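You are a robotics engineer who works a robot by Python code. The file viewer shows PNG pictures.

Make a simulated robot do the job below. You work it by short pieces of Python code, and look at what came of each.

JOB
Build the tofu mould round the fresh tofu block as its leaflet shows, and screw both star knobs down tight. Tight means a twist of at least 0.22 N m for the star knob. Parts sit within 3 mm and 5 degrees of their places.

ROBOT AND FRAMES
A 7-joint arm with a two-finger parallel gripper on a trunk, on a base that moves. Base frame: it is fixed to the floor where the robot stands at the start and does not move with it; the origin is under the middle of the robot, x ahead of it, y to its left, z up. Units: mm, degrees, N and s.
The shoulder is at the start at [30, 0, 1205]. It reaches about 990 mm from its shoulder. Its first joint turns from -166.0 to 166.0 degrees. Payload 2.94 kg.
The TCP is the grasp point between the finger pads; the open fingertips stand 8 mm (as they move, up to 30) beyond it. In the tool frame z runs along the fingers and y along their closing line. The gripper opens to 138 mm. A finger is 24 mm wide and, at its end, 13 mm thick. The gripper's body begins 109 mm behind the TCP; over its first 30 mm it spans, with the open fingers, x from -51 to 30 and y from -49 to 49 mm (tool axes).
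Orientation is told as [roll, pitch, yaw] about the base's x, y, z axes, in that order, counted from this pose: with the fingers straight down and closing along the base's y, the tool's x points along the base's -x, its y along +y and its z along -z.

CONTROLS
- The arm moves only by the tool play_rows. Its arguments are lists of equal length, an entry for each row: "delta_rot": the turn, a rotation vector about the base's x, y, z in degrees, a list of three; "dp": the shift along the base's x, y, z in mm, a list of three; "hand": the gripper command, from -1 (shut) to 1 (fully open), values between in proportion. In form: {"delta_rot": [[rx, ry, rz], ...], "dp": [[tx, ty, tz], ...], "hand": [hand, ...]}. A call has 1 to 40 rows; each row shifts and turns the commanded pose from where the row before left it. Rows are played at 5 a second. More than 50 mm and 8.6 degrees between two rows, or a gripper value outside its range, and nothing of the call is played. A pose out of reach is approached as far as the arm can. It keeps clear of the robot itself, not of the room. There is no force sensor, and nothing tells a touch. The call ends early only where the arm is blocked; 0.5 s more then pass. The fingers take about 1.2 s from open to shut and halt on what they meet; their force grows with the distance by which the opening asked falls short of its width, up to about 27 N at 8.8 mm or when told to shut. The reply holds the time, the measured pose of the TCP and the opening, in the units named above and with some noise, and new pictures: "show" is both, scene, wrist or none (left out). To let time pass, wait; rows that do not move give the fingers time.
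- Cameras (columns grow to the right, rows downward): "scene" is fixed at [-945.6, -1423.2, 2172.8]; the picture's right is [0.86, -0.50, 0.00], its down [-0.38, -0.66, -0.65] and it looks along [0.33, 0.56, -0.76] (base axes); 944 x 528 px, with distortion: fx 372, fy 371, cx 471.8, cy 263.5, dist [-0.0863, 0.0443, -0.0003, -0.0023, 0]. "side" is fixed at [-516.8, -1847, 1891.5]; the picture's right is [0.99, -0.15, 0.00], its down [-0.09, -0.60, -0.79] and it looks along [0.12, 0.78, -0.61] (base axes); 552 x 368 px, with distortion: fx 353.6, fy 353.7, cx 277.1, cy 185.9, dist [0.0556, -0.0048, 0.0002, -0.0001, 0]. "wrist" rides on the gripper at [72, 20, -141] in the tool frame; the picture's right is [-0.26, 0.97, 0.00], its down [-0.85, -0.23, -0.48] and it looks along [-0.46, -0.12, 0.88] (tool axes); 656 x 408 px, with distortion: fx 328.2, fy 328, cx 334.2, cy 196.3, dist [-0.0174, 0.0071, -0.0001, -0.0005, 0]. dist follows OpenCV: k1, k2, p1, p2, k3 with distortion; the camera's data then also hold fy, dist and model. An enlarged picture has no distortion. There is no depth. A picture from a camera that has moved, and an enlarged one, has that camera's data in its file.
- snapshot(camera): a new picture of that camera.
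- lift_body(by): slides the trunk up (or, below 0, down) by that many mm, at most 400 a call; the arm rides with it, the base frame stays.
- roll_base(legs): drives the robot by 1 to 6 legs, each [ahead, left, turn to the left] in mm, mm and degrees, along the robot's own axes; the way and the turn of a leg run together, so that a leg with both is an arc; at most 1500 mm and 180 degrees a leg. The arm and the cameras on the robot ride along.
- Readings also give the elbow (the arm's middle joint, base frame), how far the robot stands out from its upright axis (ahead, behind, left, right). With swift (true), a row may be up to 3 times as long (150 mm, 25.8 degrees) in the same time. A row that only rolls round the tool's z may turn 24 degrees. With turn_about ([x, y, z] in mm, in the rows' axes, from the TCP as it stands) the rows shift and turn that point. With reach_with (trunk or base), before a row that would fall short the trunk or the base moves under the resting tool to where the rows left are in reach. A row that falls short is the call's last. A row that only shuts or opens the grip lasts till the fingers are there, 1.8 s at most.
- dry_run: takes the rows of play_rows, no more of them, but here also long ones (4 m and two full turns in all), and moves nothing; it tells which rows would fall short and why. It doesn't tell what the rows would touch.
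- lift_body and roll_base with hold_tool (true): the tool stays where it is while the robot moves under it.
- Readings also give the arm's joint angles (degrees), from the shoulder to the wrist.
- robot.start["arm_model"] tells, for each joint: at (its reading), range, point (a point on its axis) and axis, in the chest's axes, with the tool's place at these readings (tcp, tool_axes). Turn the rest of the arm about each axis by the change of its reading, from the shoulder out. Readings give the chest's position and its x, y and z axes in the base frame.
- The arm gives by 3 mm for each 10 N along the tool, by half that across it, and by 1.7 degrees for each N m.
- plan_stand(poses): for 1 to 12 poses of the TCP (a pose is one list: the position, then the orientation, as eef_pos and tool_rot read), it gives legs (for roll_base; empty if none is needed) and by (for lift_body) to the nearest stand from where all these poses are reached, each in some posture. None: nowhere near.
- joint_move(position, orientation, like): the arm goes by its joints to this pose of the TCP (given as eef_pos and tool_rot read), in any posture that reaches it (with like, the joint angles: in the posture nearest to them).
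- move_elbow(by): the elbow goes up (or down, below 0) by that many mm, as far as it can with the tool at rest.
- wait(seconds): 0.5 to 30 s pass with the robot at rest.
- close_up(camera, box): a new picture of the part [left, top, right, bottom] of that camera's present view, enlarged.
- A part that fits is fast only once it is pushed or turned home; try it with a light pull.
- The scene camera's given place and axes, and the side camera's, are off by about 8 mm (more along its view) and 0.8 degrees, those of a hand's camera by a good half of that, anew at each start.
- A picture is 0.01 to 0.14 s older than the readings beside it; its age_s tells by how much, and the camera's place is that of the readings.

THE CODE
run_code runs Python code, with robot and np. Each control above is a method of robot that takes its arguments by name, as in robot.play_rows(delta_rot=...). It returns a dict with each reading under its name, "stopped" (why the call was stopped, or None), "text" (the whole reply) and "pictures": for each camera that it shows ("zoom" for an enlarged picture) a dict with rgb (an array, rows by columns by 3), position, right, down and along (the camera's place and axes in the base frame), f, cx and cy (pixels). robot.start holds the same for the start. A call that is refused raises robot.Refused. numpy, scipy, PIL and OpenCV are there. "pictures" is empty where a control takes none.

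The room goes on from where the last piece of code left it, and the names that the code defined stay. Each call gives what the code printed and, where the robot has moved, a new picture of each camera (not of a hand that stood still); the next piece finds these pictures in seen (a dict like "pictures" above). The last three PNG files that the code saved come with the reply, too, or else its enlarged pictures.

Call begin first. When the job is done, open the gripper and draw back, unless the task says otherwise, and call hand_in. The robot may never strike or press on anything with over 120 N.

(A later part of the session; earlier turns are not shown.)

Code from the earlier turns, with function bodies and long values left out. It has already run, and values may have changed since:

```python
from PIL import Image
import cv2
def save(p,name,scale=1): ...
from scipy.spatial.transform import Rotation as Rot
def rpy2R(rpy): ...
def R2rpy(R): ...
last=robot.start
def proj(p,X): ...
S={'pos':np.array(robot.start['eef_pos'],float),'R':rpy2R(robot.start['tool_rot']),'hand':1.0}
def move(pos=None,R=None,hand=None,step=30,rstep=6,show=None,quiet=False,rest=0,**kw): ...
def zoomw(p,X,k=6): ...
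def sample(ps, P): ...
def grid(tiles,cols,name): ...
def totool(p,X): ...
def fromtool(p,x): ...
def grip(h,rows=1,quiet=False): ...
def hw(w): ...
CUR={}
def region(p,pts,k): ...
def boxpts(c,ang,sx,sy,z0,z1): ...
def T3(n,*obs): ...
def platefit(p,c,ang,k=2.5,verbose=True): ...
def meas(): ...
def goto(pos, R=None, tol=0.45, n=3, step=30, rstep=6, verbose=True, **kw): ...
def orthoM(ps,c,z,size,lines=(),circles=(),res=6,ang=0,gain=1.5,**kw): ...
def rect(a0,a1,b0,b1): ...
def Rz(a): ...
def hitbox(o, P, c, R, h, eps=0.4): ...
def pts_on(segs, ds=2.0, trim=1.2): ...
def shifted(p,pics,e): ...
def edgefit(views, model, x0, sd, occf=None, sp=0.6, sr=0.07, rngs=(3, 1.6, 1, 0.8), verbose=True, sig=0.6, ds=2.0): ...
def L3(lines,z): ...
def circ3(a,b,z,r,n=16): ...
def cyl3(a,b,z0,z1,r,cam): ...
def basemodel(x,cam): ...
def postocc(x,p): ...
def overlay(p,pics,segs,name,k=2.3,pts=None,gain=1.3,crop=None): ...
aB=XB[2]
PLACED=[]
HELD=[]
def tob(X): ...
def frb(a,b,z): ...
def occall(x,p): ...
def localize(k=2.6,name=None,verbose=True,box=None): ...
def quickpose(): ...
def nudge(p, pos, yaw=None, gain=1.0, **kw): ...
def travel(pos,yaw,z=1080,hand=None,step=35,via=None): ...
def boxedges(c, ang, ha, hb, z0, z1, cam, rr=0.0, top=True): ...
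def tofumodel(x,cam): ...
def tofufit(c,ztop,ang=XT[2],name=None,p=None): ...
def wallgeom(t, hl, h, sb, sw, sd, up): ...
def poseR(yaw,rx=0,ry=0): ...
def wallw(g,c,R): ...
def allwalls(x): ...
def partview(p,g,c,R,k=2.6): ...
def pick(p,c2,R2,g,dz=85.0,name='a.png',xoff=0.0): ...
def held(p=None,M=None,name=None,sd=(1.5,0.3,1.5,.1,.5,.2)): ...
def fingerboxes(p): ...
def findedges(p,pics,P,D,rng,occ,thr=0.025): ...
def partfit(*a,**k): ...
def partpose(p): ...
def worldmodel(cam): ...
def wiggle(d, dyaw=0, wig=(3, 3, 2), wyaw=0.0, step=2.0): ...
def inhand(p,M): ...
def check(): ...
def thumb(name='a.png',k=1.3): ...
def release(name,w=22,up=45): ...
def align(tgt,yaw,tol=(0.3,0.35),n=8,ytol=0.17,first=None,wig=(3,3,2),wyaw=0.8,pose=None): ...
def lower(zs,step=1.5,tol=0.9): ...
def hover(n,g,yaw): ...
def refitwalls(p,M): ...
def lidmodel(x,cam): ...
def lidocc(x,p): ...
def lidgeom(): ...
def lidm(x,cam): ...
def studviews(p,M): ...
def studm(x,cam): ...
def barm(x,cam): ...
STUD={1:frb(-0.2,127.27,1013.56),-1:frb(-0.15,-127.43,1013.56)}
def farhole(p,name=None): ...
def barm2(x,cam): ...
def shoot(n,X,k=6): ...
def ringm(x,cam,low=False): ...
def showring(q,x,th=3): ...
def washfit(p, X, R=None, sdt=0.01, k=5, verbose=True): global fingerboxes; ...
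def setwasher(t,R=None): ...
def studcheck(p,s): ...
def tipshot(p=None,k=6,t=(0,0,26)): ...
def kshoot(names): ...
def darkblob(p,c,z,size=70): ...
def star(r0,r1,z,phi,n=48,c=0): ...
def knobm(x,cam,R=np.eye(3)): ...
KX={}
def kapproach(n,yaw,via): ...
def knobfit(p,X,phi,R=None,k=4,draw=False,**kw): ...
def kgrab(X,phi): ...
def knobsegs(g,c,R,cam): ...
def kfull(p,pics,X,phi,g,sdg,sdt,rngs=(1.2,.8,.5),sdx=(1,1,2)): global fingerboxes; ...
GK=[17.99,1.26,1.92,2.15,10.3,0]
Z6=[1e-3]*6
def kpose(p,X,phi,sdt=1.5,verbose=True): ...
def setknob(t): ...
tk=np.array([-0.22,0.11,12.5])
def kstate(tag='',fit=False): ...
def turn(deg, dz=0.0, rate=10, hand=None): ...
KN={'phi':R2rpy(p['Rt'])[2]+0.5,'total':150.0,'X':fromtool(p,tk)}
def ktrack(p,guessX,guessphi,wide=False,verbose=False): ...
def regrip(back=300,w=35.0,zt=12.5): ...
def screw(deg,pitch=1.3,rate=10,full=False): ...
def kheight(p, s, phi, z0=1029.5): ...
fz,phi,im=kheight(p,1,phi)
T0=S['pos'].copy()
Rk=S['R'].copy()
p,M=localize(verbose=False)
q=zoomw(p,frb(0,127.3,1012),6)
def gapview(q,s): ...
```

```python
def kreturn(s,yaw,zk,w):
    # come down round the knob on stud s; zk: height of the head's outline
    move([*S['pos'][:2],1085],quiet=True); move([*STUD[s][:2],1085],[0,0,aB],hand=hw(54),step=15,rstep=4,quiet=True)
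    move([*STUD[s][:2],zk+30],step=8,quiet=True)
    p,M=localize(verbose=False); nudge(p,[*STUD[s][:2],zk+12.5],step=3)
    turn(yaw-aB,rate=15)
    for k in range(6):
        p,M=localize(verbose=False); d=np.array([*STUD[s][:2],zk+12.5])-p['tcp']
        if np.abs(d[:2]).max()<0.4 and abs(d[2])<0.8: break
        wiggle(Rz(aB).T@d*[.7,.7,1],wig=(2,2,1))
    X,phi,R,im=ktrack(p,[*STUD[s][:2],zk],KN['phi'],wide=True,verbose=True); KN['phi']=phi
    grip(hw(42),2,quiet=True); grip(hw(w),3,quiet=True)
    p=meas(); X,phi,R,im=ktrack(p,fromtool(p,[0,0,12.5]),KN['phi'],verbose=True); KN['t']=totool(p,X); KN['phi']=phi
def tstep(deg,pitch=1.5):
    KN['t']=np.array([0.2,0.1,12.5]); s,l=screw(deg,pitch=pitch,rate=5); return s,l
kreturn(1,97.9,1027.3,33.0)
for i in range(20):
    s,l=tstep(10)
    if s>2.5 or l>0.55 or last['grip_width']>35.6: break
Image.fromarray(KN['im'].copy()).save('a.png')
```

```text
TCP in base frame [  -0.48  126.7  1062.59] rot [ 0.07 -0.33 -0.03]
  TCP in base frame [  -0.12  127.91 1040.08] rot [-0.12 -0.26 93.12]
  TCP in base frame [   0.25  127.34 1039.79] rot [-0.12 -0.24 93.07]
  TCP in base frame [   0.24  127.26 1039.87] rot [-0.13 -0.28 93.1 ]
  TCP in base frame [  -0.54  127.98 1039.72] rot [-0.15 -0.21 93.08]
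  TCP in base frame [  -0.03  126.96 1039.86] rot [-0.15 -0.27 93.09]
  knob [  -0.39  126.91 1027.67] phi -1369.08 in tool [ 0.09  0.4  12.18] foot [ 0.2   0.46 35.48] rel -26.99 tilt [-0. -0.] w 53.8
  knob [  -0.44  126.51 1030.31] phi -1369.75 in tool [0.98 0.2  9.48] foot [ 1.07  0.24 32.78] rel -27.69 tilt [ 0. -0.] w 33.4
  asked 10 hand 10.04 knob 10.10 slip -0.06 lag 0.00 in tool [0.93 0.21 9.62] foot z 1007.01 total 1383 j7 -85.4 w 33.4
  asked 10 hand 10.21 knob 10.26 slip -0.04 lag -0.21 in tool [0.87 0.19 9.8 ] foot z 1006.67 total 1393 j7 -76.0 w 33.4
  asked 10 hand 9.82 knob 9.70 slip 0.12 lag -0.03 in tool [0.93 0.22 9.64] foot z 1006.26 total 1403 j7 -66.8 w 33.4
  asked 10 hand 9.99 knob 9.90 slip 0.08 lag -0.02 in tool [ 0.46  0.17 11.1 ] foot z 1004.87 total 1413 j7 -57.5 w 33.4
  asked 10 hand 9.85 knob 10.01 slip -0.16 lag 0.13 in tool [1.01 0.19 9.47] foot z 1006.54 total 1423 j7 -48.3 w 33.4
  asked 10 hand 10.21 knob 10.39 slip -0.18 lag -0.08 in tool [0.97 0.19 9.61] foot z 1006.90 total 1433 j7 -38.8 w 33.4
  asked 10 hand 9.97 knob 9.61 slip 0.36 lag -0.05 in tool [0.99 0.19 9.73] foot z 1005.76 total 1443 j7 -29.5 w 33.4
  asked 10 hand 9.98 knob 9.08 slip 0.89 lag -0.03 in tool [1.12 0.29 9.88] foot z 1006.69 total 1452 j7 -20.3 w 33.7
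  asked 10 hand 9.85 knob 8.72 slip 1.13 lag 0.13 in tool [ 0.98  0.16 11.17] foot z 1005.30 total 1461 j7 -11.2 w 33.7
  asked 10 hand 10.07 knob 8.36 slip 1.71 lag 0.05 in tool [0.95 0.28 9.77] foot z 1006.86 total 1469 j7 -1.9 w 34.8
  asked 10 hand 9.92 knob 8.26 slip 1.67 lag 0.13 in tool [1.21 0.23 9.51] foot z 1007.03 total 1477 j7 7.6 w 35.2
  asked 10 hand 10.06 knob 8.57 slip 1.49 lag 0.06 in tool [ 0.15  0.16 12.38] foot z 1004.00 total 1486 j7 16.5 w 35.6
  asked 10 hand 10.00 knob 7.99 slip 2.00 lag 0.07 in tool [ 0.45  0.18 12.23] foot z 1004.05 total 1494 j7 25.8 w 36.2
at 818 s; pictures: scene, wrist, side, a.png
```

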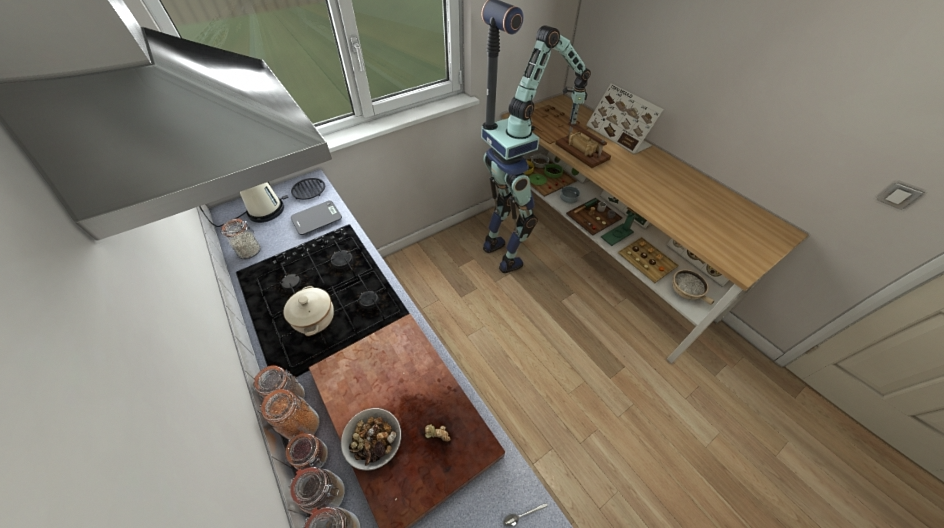

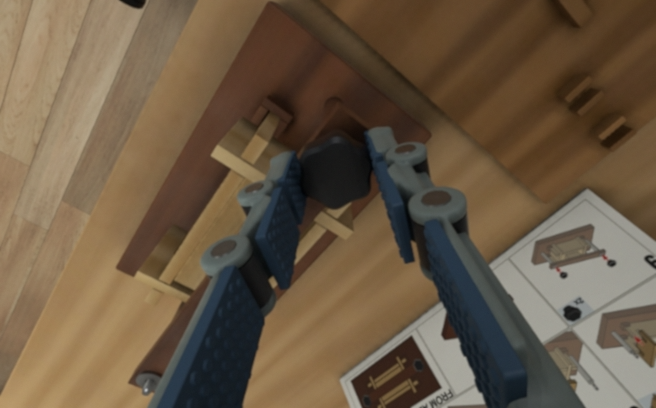

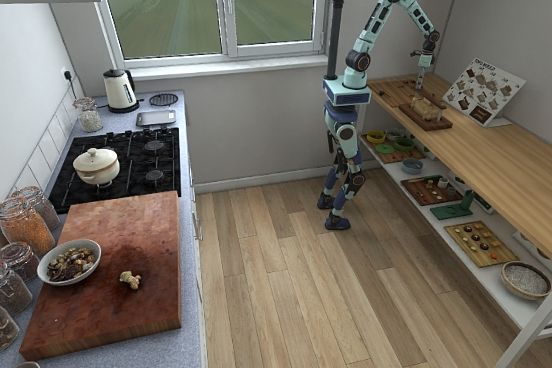

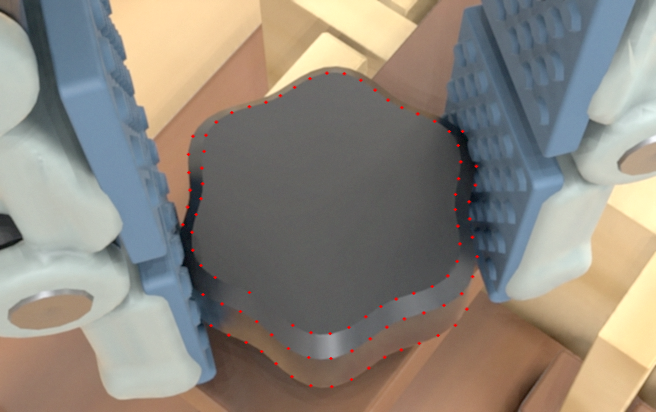

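```python
grip(hw(27),3)
p=meas(); X,phi,R,im=ktrack(p,fromtool(p,[0.2,0.1,12.5]),KN['phi'],verbose=True); KN['total']+=KN['phi']-phi; KN['phi']=phi
print('total',KN['total'],'lag',(R2rpy(p['Rt'])[2]-R2rpy(S['R'])[2]+180)%360-180)
for i in range(14):
    s,l=tstep(5)
    if l>0.85 or last['grip_width']>36.5: break
Image.fromarray(KN['im'].copy()).save('a.png')
```

```text
t 818.9 pos [ 690.   127.4 1039. ] rot [ -0.2  -0.2 -32.2] w 35.5 | cmd [ 688.96  126.29 1039.01] [  0.    0.  -32.1] stopped None
  knob [  -0.15  127.35 1027.4 ] phi -1490.98 in tool [ 0.48  0.12 12.36] foot [ 0.57  0.18 35.66] rel -18.87 tilt [0. 0.] w 35.5
total 1494.2026207691222 lag -0.009739207932284444
  asked 5 hand 4.80 knob 4.98 slip -0.18 lag 0.19 in tool [1.32 0.28 9.7 ] foot z 1006.49 total 1499 j7 30.5 w 35.5
  asked 5 hand 5.12 knob 5.17 slip -0.05 lag 0.08 in tool [1.25 0.31 9.92] foot z 1006.61 total 1504 j7 35.1 w 35.5
  asked 5 hand 4.90 knob 4.87 slip 0.03 lag 0.17 in tool [ 0.56  0.1  12.27] foot z 1003.59 total 1509 j7 39.8 w 35.5
  asked 5 hand 4.91 knob 5.01 slip -0.10 lag 0.26 in tool [ 0.58  0.09 12.23] foot z 1003.91 total 1514 j7 44.3 w 35.5
  asked 5 hand 5.03 knob 5.07 slip -0.04 lag 0.23 in tool [ 0.58  0.08 12.29] foot z 1003.85 total 1519 j7 48.8 w 35.5
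  asked 5 hand 5.25 knob 5.55 slip -0.30 lag -0.01 in tool [1.35 0.2  9.81] foot z 1006.36 total 1525 j7 53.6 w 35.5
  asked 5 hand 4.80 knob 4.53 slip 0.27 lag 0.19 in tool [ 0.59  0.06 12.26] foot z 1003.60 total 1529 j7 57.9 w 35.5
  asked 5 hand 5.13 knob 5.25 slip -0.12 lag 0.06 in tool [ 0.62  0.05 12.21] foot z 1003.63 total 1535 j7 62.6 w 35.5
  asked 5 hand 4.80 knob 5.01 slip -0.21 lag 0.26 in tool [1.4  0.19 9.7 ] foot z 1006.43 total 1540 j7 66.8 w 35.5
  asked 5 hand 5.14 knob 5.29 slip -0.15 lag 0.12 in tool [1.51 0.19 9.51] foot z 1006.59 total 1545 j7 71.0 w 35.5
  asked 5 hand 4.83 knob 4.83 slip 0.00 lag 0.29 in tool [1.51 0.18 9.5 ] foot z 1006.40 total 1550 j7 74.4 w 35.5
  asked 5 hand 5.11 knob 4.99 slip 0.12 lag 0.18 in tool [1.44 0.21 9.64] foot z 1006.43 total 1555 j7 78.9 w 35.5
  asked 5 hand 5.09 knob 5.15 slip -0.06 lag 0.09 in tool [1.41 0.22 9.72] foot z 1006.03 total 1560 j7 83.5 w 35.5
  asked 5 hand 5.09 knob 5.10 slip -0.00 lag -0.00 in tool [1.36 0.23 9.84] foot z 1006.48 total 1565 j7 88.0 w 35.5
at 835 s; pictures: scene, wrist, side, a.png
```

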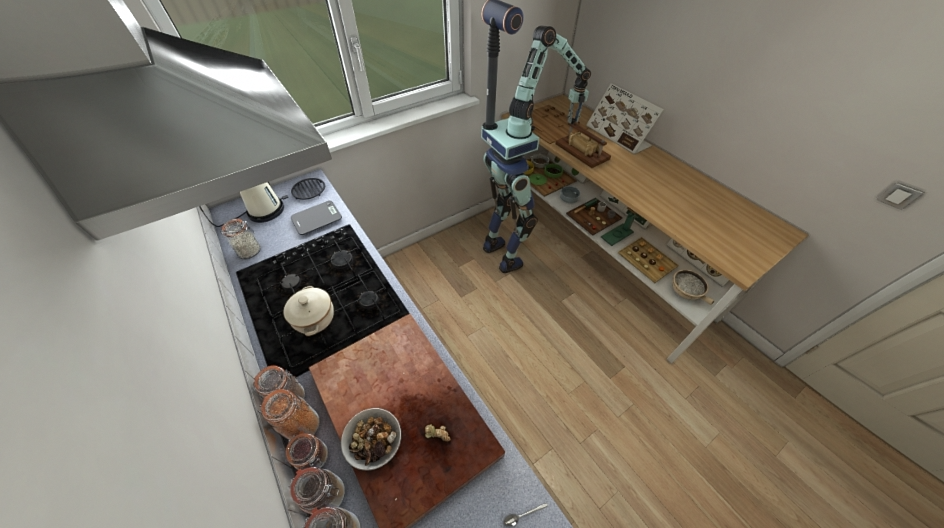

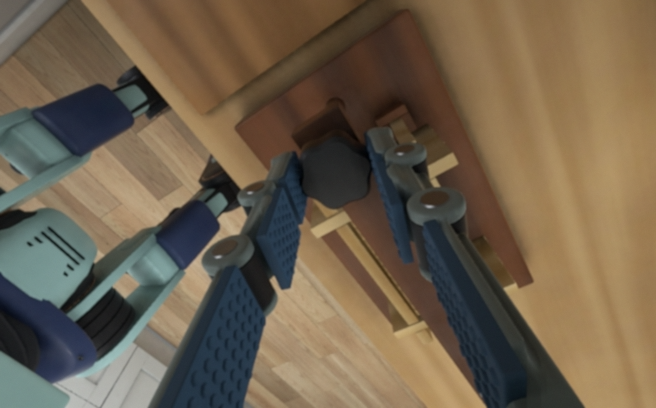

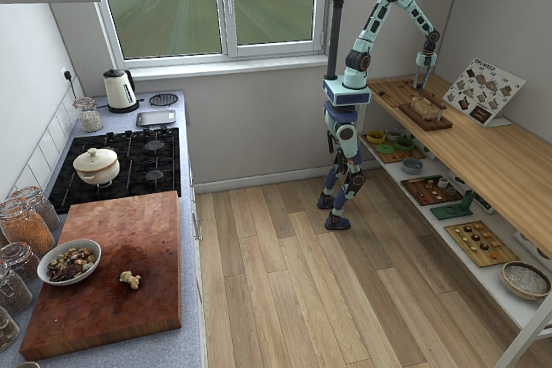

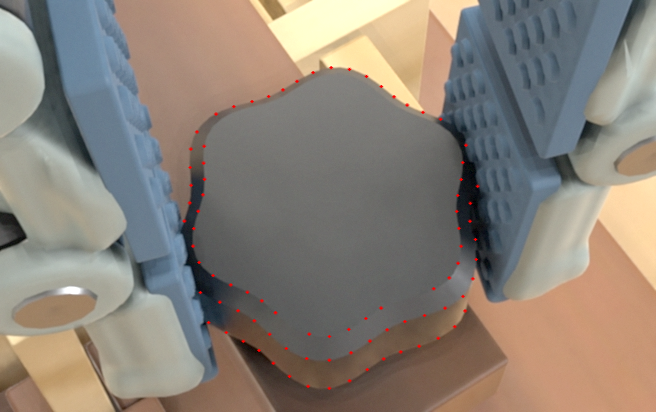

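```python
p,M=localize(); print(kheight(p,1,KN['phi'],1027.2)[:2], 'cmd',tob(S['pos']))
for i in range(14):
    s,l=tstep(5)
    if l>0.85 or last['grip_width']>36.5: break
p,M=localize(); print(kheight(p,1,KN['phi'],1027.2)[:2], 'cmd',tob(S['pos']))
thumb(k=0.7)
```

```text
fit n 307 med 0.15 x [] sd []
  view corr [[ 0.05 -0.06  0.1   0.38  0.16 -0.26]] sd [0.06 0.07 0.04 0.17 0.14 0.23]
  TCP in base frame [  -0.33  126.99 1039.37] rot [  -0.33    0.19 -106.84]
(np.float64(1003.6626926248648), np.float64(-1561.4755526634299)) cmd [  -0.65  126.28 1038.72]
  asked 5 hand 4.53 knob 4.42 slip 0.11 lag 0.54 in tool [1.4  0.23 9.78] foot z 1006.39 total 1569 j7 91.9 w 35.5
  asked 5 hand 5.35 knob 5.20 slip 0.15 lag 0.19 in tool [ 0.59  0.06 12.3 ] foot z 1003.45 total 1575 j7 96.9 w 35.5
  asked 5 hand 4.99 knob 4.96 slip 0.03 lag 0.20 in tool [ 0.62  0.09 12.31] foot z 1003.82 total 1580 j7 101.2 w 35.5
  asked 5 hand 4.90 knob 4.86 slip 0.04 lag 0.30 in tool [ 0.64  0.09 12.29] foot z 1003.26 total 1584 j7 105.4 w 35.5
  asked 5 hand 4.91 knob 4.80 slip 0.11 lag 0.39 in tool [1.38 0.26 9.76] foot z 1006.19 total 1589 j7 110.0 w 35.5
  asked 5 hand 5.03 knob 5.18 slip -0.15 lag 0.37 in tool [1.47 0.2  9.65] foot z 1006.38 total 1594 j7 114.3 w 35.5
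  asked 5 hand 4.86 knob 4.68 slip 0.18 lag 0.51 in tool [ 0.67  0.09 12.24] foot z 1003.79 total 1599 j7 118.6 w 35.5
  asked 5 hand 5.29 knob 5.43 slip -0.14 lag 0.22 in tool [1.54 0.19 9.51] foot z 1006.96 total 1605 j7 123.2 w 35.5
  asked 5 hand 4.89 knob 4.88 slip 0.01 lag 0.33 in tool [1.52 0.19 9.49] foot z 1007.07 total 1609 j7 127.5 w 35.5
  asked 5 hand 4.94 knob 4.91 slip 0.03 lag 0.39 in tool [1.49 0.18 9.61] foot z 1006.53 total 1614 j7 131.8 w 35.5
  asked 5 hand 4.89 knob 25.02 slip -20.13 lag 0.50 in tool [1.99 0.22 8.76] foot z 1007.26 total 1639 j7 136.1 w 35.7
  asked 5 hand 4.98 knob 29.94 slip -24.96 lag 0.52 in tool [0.96 0.31 8.76] foot z 1007.39 total 1669 j7 140.3 w 36.3
  asked 5 hand 4.95 knob 13.05 slip -8.10 lag 0.57 in tool [0.96 0.24 9.83] foot z 1005.89 total 1682 j7 144.6 w 36.6
  fit n 447 med 0.14 x [] sd []
  view corr [[ 0.08  0.05 -0.02 -0.06  0.26 -0.07]] sd [0.06 0.06 0.04 0.13 0.14 0.27]
  TCP in base frame [  -0.22  127.03 1038.94] rot [  -0.32    0.09 -171.46]
(np.float64(1003.4167933465776), np.float64(-1679.209478047502)) cmd [  -0.65  126.28 1038.44]
at 851 s; pictures: scene, wrist, side, a.png
```

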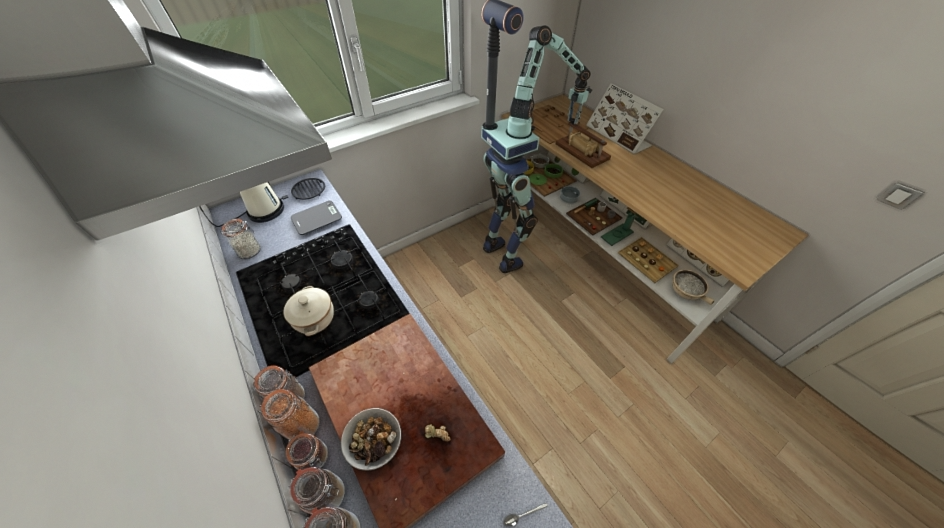

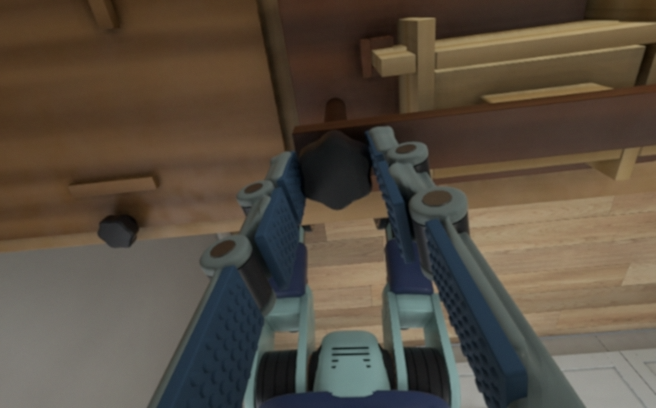

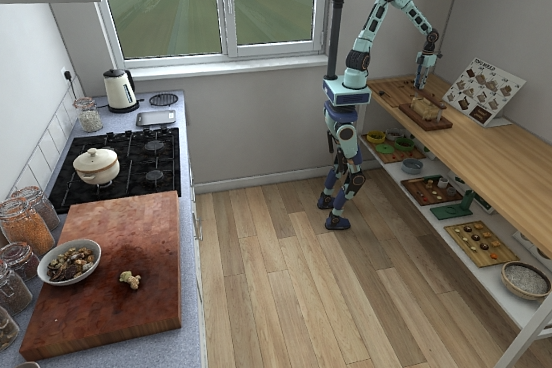

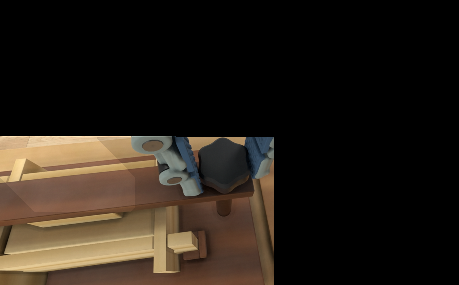

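```python
grip(hw(54),3,quiet=True); HELD[:]=[]
turn(171.5,rate=20)
p,M=localize(verbose=False); fz,phi,im=kheight(p,1,KN['phi'],1026.8); print('left knob foot',fz,'phi',phi%60); KL={'phi':phi}
move(S['pos']+[0,0,55],step=10,quiet=True)
PLACED.append((np.array([*STUD[1][:2],1022]),Rz(aB),np.array([19,19,7.])))
move([620,300,1090],[0,0,0],step=25,quiet=True)
# grip where the knob is narrowest for the fingers: a drawn lobe towards each pad
ph1=KX['k1'][3]; yaw1=ph1+30; print(yaw1)
X=KX['k1'][:3].copy()
move([X[0],X[1],990],[0,0,yaw1],hand=hw(50),step=20,quiet=True); move([X[0],X[1],935],step=10,quiet=True)
p=meas(); X,phi,R,im0=kpose(p,X,ph1,sdt=0.01)
nudge(p,X+[0,0,12.4],step=4)
for k in range(7):
    p=meas(); X,phi,R,im=kpose(p,fromtool(p,[0,0,12.4]),phi,sdt=0.01); t=totool(p,X); rel=(phi-R2rpy(p['Rt'])[2])%60-30
    if abs(t[0])<0.25 and abs(t[1])<0.45 and abs(rel)<0.8: break
    wiggle(Rz(aB).T@(p['Rt']@[t[0]*0.7,t[1]*0.7,np.clip(t[2]-12.4,-1,1)]),rel*0.8,wig=(-2,1.5,1))
print(last['joint angles']); Image.fromarray(im.copy()).save('a.png')
```

```text
TCP in base frame [  -0.31  126.23 1039.61] rot [-0.07 -0.4  -0.53]
left knob foot 1003.5764662590541 phi 0.8116534828538988
0.15870968657419482
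  knob [-102.38  369.16  892.31] phi -29.75 in tool [-0.92  0.43 44.18] foot [-0.84  0.5  67.48] rel -29.85 tilt [-0. -0.] w 49.9
  knob [-102.62  369.19  892.59] phi -29.67 in tool [ 0.6   0.81 11.64] foot [ 0.65  0.87 34.94] rel -29.77 tilt [-0.  0.] w 49.9
  knob [-102.9   368.52  891.44] phi -29.70 in tool [-0.1  -0.55 12.7 ] foot [-0.02 -0.5  36.  ] rel -29.80 tilt [-0.  0.] w 49.9
  knob [-103.21  368.75  892.04] phi -29.68 in tool [ 0.62  0.06 12.69] foot [ 0.65  0.1  35.99] rel 29.68 tilt [-0.  0.] w 49.9
  knob [-102.07  368.29  892.4 ] phi -29.61 in tool [ 0.2  -0.23 11.71] foot [ 0.22 -0.18 35.01] rel -29.74 tilt [-0.  0.] w 49.9
[-39.5, 33.0, -0.6, 125.3, 0.5, 21.7, 38.3]
at 872 s; pictures: scene, wrist, side, a.png
```

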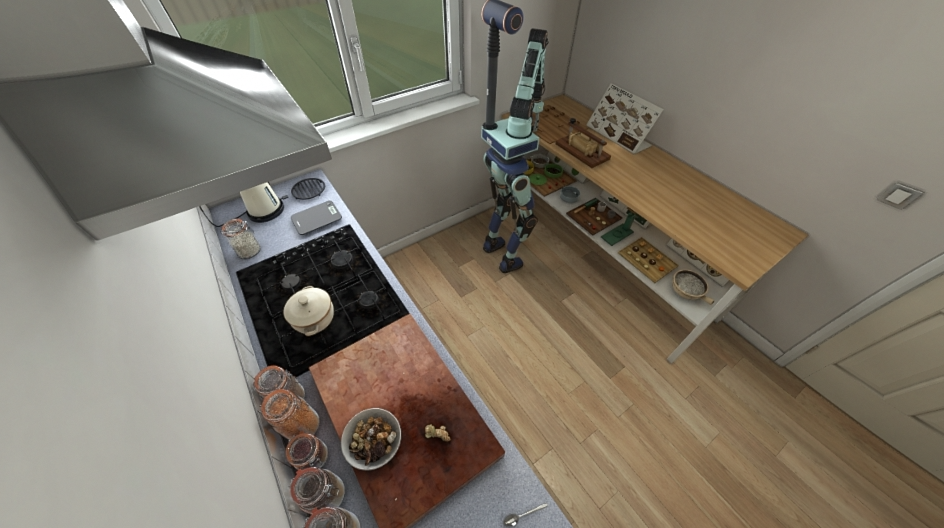

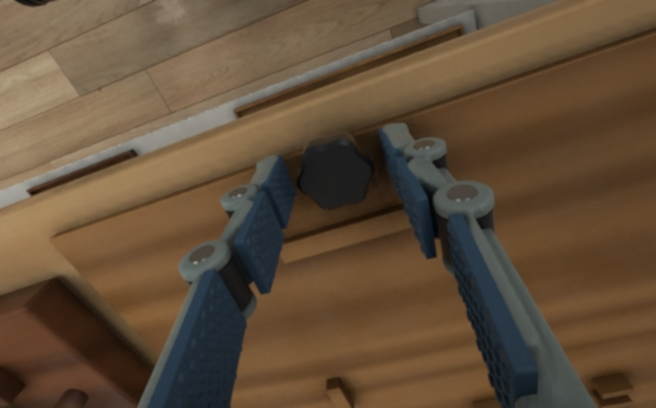

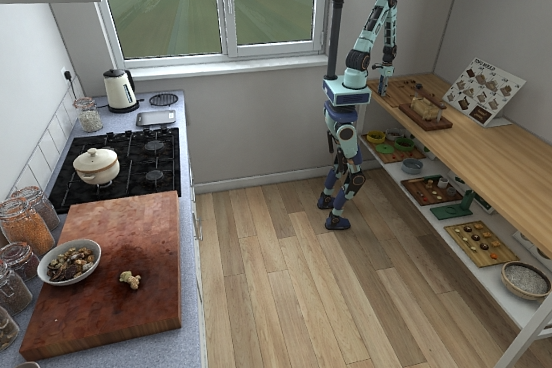

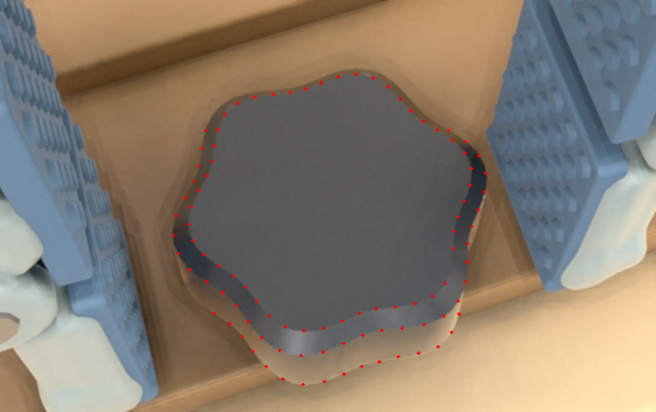

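```python
tk=np.array([0.05,0.12,12.1])
grip(hw(42),2,quiet=True); grip(hw(37),2,quiet=True); grip(hw(24),3)
p=meas(); X,phi,R,im0=kpose(p,fromtool(p,tk),phi,sdt=0.01); y0=R2rpy(p['Rt'])[2]; relk=phi-y0
move(S['pos']+[0,0,8],step=2,quiet=True); move(S['pos']+[30,0,25],step=6,quiet=True)
p=meas(); X,phi,R,im=kpose(p,fromtool(p,tk),R2rpy(p['Rt'])[2]+relk)
assert 32<last['grip_width']<39
setknob(tk)
travel(frb(-0.15,-127.5,1062),aB,z=1100,step=20)
p,M=localize(); c,e=partpose(p)
nudge(p,p['tcp']+Rz(aB)@(np.array([-0.15,-127.43,1017])-c),step=4)
p=align([-0.15,-127.43,1016],None,tol=(0.3,0.3),n=10,wyaw=0)
X,phi,R,im2=kpose(p,fromtool(p,tk),R2rpy(p['Rt'])[2]+relk)
grid([im0[20:400,110:550],im[20:400,110:550],im2[20:400,110:550]],3,'a.png')
```

```text
t 874.9 pos [567.9 360.4 904.3] rot [-0.1  0.   0.1] w 32.9 | cmd [566.44 360.   904.88] [0.   0.   0.25] stopped None
  knob [-102.44  369.    892.99] phi -30.01 in tool [ 0.33  0.19 11.03] foot [ 0.36  0.24 34.33] rel 29.87 tilt [-0.  0.] w 32.9
  knob [-73.13 366.46 926.76] phi -30.79 in tool [ 0.49  0.16 10.28] foot [ 0.23 -0.54 33.57] rel 29.10 tilt [-1.84 -0.69] w 32.9
t 888.1 pos [ 712.5 -128.2 1061.7] rot [-0.1 -0.2  4.9] w 32.9 | cmd [ 710.73 -126.55 1062.  ] [0.   0.   4.81] stopped None
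  fit n 324 med 0.13 x [] sd []
  view corr [[-0.01  0.01  0.04  0.36  0.05 -0.75]] sd [0.06 0.06 0.04 0.15 0.16 0.25]
  TCP in base frame [   2.01 -128.78 1061.26] rot [-0.1  -0.23  0.06]
  TCP in base frame [  -0.45 -127.56 1052.32] rot [-0.12 -0.2   0.09]
  part [  -0.38 -127.52 1016.92] [-0.12 -0.2   0.09] err [ 0.23  0.09 -0.92] 0
  knob [  -1.04 -127.38 1042.26] phi -25.99 in tool [ 0.62  0.2  10.06] foot [ 0.55 -0.21 33.35] rel 29.12 tilt [-1.09 -0.48] w 32.9
at 890 s; pictures: scene, wrist, side, a.png
```

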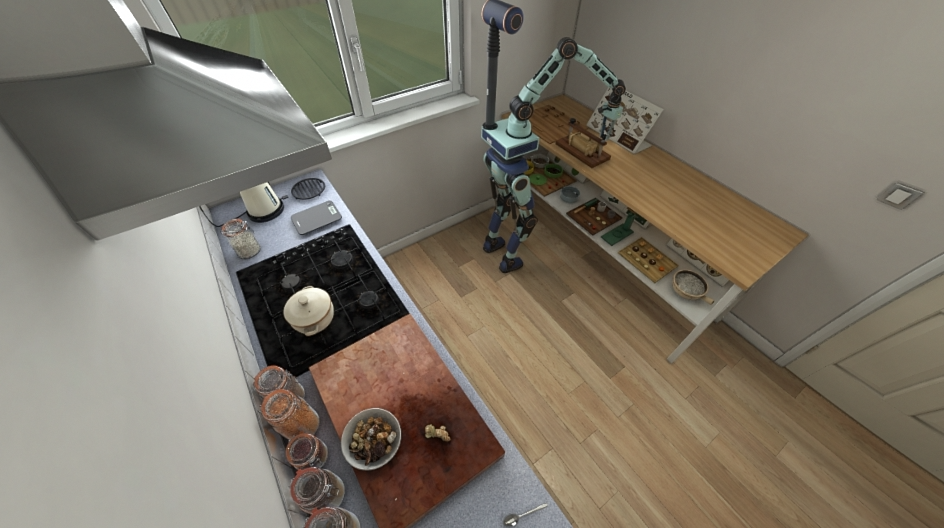

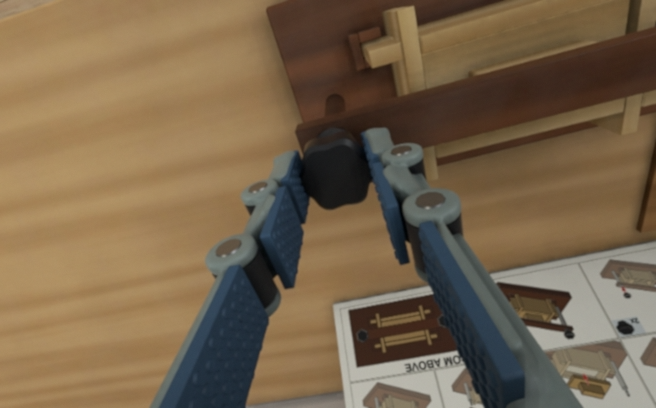

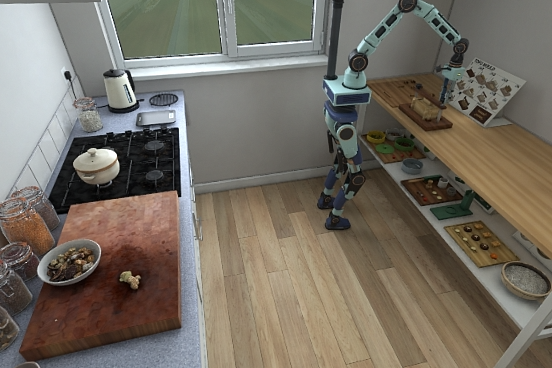

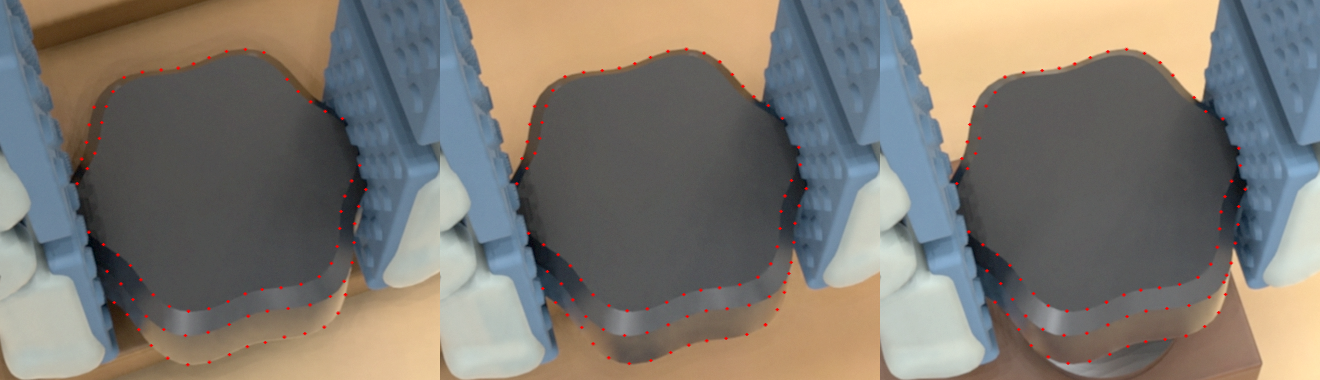

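```python
KZ={'off':partpose(p)[0][2]-S['pos'][2]}
move(S['pos']+[0,0,-2.6],step=0.9,quiet=True); p,c,pr=kstate(); zp=c[2]
for i in range(8):
    move(S['pos']+[0,0,-1.3],step=0.7,quiet=True); p,c,pr=kstate()
    if zp-c[2]<0.4 and pr>1.5 or pr>2.8: break
    zp=c[2]
thumb(k=0.6)
```

```text
TCP in base frame [  -0.3  -127.62 1049.86] rot [-0.13 -0.18  0.08]
 foot [  -0.24 -127.58 1014.46] asked 1014.32 press 0.14 yaw lag 0.08 w 32.9 j7 -43.3
  TCP in base frame [  -0.31 -127.69 1048.74] rot [-0.1  -0.19  0.07]
 foot [  -0.24 -127.64 1013.34] asked 1013.02 press 0.31 yaw lag 0.07 w 32.9 j7 -43.4
  TCP in base frame [  -0.28 -127.65 1047.63] rot [-0.11 -0.19  0.07]
 foot [  -0.22 -127.6  1012.23] asked 1011.72 press 0.51 yaw lag 0.07 w 32.9 j7 -43.4
  TCP in base frame [  -0.23 -127.77 1046.03] rot [-0.1  -0.2   0.08]
 foot [  -0.16 -127.71 1010.63] asked 1010.42 press 0.21 yaw lag 0.08 w 32.9 j7 -43.4
  TCP in base frame [  -0.26 -127.48 1043.72] rot [-0.01 -0.15  0.07]
 foot [  -0.22 -127.36 1008.32] asked 1009.12 press -0.81 yaw lag 0.07 w 32.9 j7 -43.5
  TCP in base frame [  -0.31 -127.41 1043.74] rot [-0.07 -0.2   0.07]
 foot [  -0.24 -127.33 1008.34] asked 1007.82 press 0.51 yaw lag 0.07 w 32.9 j7 -43.5
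  TCP in base frame [  -0.31 -127.4  1043.74] rot [-0.07 -0.22  0.05]
 foot [  -0.23 -127.33 1008.34] asked 1006.52 press 1.81 yaw lag 0.05 w 32.9 j7 -43.5
at 898 s; pictures: scene, wrist, side, a.png
```

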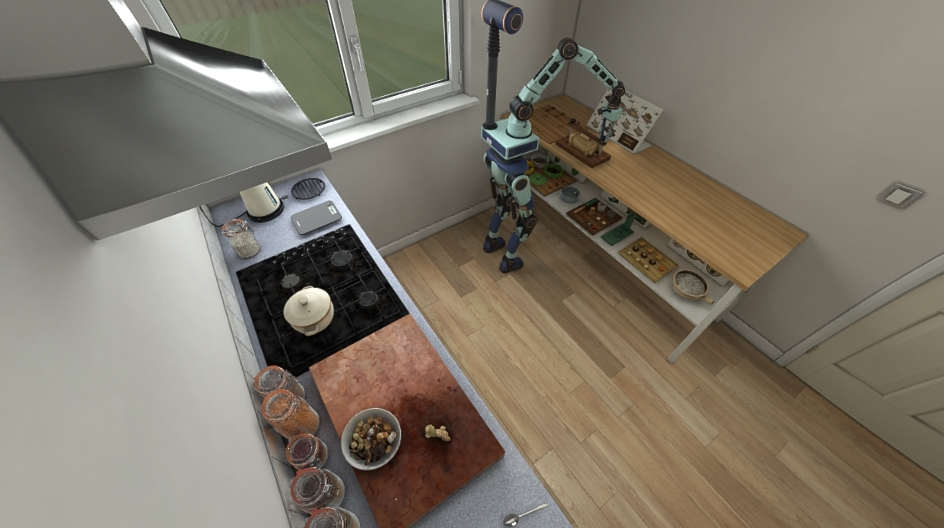

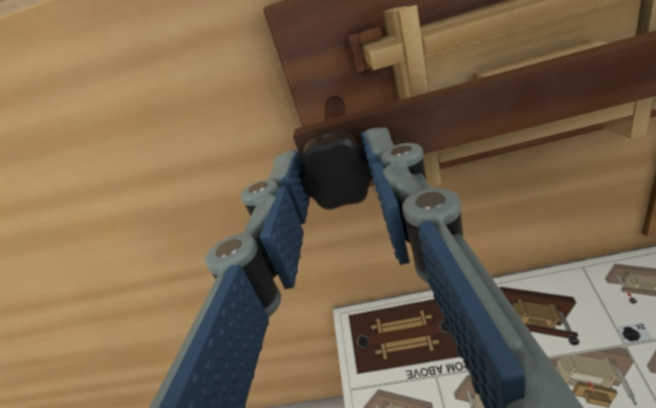

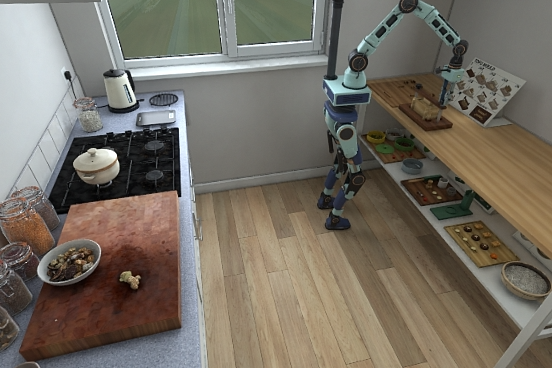

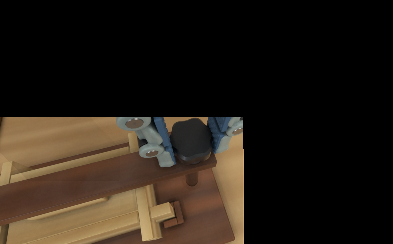

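```python
import inspect
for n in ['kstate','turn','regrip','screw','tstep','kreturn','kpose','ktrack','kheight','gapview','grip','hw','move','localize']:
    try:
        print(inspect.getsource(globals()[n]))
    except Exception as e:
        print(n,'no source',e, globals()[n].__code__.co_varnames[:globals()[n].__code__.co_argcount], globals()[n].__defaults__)
print(KN,KL,KZ,tk,relk)
print(S)
```

```text
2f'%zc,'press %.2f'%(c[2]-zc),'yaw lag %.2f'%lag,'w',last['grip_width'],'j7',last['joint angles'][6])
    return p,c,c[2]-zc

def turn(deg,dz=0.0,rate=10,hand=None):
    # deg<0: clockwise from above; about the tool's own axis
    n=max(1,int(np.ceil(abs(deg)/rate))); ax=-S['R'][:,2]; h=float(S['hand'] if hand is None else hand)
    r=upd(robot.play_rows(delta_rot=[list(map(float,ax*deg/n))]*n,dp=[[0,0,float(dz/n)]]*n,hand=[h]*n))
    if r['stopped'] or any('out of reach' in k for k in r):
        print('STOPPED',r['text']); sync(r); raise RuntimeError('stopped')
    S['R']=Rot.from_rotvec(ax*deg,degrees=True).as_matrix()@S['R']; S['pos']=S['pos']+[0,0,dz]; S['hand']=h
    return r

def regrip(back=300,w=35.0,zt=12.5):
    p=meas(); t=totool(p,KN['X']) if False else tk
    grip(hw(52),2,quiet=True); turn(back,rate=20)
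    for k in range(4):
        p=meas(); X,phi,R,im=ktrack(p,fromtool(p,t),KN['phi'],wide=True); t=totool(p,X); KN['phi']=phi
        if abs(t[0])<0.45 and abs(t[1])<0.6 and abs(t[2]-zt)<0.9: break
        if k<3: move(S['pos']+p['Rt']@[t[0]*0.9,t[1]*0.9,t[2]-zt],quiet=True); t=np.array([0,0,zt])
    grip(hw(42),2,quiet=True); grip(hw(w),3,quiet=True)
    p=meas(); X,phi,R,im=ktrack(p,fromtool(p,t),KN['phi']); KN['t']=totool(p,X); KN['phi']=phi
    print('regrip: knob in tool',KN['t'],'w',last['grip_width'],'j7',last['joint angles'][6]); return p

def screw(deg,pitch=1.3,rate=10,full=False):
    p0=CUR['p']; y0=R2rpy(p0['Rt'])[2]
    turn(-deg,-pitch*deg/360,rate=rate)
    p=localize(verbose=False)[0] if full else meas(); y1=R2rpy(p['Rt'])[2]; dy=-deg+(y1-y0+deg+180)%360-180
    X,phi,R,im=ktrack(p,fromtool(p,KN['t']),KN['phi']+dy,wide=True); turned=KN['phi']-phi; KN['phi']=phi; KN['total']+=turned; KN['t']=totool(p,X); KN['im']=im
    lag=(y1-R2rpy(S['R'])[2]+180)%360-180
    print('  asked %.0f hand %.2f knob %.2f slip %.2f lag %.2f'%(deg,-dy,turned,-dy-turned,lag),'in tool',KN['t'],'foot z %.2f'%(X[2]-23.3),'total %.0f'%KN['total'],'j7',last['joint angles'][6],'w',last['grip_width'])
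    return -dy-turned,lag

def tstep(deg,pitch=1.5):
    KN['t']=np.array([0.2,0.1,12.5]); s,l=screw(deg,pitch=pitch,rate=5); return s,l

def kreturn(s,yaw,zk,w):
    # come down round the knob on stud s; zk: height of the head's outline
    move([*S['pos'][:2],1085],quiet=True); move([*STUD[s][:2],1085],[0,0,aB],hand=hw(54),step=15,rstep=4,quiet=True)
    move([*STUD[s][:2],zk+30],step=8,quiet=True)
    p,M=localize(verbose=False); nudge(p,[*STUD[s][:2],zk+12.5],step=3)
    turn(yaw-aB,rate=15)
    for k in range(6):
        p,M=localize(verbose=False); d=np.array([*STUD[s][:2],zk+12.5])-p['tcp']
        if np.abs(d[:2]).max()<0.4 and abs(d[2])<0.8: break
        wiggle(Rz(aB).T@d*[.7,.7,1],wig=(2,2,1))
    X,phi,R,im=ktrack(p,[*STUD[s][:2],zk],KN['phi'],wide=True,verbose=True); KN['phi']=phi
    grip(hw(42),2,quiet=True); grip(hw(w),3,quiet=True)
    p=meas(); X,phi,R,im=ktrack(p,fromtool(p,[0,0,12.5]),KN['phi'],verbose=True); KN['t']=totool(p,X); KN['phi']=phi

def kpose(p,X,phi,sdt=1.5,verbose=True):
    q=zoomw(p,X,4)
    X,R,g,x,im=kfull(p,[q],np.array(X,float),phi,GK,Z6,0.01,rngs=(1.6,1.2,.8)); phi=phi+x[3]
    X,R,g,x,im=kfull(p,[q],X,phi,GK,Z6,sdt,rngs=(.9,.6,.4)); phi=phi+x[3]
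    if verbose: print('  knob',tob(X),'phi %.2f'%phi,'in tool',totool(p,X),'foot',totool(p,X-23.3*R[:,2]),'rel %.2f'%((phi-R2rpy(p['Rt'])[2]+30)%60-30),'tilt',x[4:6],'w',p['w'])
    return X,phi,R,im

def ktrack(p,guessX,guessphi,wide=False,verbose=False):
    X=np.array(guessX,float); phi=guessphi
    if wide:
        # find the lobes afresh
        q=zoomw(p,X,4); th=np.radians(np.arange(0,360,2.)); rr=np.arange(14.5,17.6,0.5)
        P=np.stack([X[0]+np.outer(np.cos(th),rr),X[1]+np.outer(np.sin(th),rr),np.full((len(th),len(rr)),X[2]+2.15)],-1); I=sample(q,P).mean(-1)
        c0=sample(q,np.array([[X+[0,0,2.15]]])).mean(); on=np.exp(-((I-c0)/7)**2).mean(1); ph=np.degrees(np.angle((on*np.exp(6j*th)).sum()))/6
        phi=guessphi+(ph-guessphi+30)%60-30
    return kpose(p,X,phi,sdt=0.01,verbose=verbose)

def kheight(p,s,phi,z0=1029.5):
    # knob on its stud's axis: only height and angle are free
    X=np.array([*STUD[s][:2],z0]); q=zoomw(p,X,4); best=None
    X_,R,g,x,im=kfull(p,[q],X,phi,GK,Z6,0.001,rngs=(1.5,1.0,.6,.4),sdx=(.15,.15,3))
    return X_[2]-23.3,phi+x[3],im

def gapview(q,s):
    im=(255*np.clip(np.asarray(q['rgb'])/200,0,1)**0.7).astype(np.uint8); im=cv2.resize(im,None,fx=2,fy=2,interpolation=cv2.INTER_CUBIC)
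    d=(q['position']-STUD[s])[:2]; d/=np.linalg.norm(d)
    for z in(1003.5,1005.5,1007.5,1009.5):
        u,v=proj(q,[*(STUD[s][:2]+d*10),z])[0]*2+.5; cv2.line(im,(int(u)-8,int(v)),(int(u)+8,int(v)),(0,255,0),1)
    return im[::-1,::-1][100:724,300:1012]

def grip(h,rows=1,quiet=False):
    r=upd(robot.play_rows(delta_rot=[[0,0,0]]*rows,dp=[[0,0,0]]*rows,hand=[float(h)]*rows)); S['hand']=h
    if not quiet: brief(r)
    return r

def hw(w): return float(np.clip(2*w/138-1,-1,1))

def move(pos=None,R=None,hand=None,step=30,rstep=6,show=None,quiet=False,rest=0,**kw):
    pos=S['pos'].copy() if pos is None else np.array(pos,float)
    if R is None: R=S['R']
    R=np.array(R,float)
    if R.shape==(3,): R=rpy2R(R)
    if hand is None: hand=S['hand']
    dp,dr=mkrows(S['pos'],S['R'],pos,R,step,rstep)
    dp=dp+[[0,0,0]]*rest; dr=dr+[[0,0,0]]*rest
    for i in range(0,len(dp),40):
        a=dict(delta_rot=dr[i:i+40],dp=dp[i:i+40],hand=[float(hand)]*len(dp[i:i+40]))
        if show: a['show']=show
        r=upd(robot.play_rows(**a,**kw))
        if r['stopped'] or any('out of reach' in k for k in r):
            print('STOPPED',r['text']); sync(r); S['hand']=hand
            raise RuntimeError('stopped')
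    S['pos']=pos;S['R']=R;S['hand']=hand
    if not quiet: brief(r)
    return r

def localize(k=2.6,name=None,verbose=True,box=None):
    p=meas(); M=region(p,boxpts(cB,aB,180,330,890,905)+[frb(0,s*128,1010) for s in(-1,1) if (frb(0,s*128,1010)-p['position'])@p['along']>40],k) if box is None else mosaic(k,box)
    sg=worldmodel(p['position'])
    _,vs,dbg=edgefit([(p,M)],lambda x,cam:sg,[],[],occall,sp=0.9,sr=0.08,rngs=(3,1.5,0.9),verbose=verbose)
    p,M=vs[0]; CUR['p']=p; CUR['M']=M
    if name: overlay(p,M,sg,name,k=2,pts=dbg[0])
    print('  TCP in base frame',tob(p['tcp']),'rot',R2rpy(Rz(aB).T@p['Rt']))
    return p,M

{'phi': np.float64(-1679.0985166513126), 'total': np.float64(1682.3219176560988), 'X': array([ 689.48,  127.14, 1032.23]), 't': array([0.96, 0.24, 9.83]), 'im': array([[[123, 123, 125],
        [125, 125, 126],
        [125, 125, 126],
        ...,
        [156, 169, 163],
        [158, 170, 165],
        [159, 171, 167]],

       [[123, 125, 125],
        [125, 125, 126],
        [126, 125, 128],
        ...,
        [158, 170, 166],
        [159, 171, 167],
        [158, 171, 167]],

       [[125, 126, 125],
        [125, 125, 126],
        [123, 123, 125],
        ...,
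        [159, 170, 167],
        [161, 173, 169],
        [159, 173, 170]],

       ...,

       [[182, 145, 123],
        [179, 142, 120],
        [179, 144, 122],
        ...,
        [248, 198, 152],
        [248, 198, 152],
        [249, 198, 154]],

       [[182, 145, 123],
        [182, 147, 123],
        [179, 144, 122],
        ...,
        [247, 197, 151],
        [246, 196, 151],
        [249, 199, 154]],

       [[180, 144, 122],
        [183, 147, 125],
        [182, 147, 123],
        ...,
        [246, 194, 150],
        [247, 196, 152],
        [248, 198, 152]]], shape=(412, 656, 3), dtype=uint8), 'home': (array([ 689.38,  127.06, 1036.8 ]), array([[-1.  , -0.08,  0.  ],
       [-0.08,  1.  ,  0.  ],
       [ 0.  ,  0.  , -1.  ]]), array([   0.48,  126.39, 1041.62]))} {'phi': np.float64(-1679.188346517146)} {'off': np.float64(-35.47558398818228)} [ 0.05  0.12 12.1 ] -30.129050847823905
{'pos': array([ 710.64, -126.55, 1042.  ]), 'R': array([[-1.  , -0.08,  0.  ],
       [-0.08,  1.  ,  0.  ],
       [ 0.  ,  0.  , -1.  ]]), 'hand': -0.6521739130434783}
at 898 s; pictures: none, as the robot has not moved
```

```python
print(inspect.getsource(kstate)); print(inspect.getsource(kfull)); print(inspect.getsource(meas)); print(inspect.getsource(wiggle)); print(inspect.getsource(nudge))
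p,c,pr=kstate('before')
KN={'phi':R2rpy(CUR['p']['Rt'])[2]+relk,'total':0,'X':fromtool(p,tk),'t':tk.copy()}
X,phi,R,im=ktrack(p,KN['X'],KN['phi'],verbose=True)
save(im,'k.png')
```

```text
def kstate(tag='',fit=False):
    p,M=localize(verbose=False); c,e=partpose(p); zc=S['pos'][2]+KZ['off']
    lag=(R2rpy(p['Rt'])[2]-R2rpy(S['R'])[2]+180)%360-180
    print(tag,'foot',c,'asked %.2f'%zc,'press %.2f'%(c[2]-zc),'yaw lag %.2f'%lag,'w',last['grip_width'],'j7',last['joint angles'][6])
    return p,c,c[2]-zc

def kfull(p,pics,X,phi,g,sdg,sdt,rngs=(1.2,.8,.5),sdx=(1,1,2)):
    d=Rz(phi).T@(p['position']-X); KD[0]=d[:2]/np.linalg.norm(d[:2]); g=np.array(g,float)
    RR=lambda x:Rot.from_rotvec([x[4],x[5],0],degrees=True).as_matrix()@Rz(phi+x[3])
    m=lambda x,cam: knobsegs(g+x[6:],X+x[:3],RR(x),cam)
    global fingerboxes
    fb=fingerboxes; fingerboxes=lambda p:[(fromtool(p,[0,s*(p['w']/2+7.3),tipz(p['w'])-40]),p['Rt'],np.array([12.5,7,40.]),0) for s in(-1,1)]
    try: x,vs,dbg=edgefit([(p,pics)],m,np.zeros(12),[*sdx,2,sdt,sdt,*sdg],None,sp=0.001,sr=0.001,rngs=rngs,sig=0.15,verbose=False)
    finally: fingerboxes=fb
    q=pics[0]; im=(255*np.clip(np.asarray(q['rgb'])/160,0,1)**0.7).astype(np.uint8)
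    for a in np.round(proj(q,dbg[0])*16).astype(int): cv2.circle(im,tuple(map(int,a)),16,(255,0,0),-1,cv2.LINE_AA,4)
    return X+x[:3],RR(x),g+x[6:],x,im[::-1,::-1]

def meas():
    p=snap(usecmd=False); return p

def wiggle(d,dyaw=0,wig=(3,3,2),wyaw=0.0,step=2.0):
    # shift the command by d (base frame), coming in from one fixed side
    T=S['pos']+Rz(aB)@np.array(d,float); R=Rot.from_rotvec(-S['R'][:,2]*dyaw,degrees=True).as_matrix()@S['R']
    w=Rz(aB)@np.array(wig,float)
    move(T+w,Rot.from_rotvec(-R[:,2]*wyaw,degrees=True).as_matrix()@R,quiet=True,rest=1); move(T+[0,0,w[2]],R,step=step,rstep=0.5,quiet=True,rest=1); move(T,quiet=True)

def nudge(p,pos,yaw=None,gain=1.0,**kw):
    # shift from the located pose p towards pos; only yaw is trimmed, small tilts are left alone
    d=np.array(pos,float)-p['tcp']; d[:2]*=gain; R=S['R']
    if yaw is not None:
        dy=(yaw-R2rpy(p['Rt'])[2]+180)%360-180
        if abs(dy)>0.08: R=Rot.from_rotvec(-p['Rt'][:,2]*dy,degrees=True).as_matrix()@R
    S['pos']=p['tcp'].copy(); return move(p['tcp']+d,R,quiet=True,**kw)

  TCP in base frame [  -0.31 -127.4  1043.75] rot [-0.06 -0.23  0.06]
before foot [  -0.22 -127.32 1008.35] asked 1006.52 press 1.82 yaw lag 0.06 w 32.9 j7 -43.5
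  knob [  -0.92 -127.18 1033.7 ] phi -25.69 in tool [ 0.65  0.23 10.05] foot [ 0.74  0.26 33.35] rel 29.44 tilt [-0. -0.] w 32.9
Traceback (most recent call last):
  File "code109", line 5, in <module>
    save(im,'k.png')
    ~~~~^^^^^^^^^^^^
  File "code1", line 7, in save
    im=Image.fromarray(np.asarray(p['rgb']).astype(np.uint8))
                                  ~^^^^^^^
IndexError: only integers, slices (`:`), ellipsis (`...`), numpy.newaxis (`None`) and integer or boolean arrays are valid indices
at 899 s; pictures: scene, wrist, side, 2688_zoom.png, 2689_zoom.png, 2690_zoom.png
```

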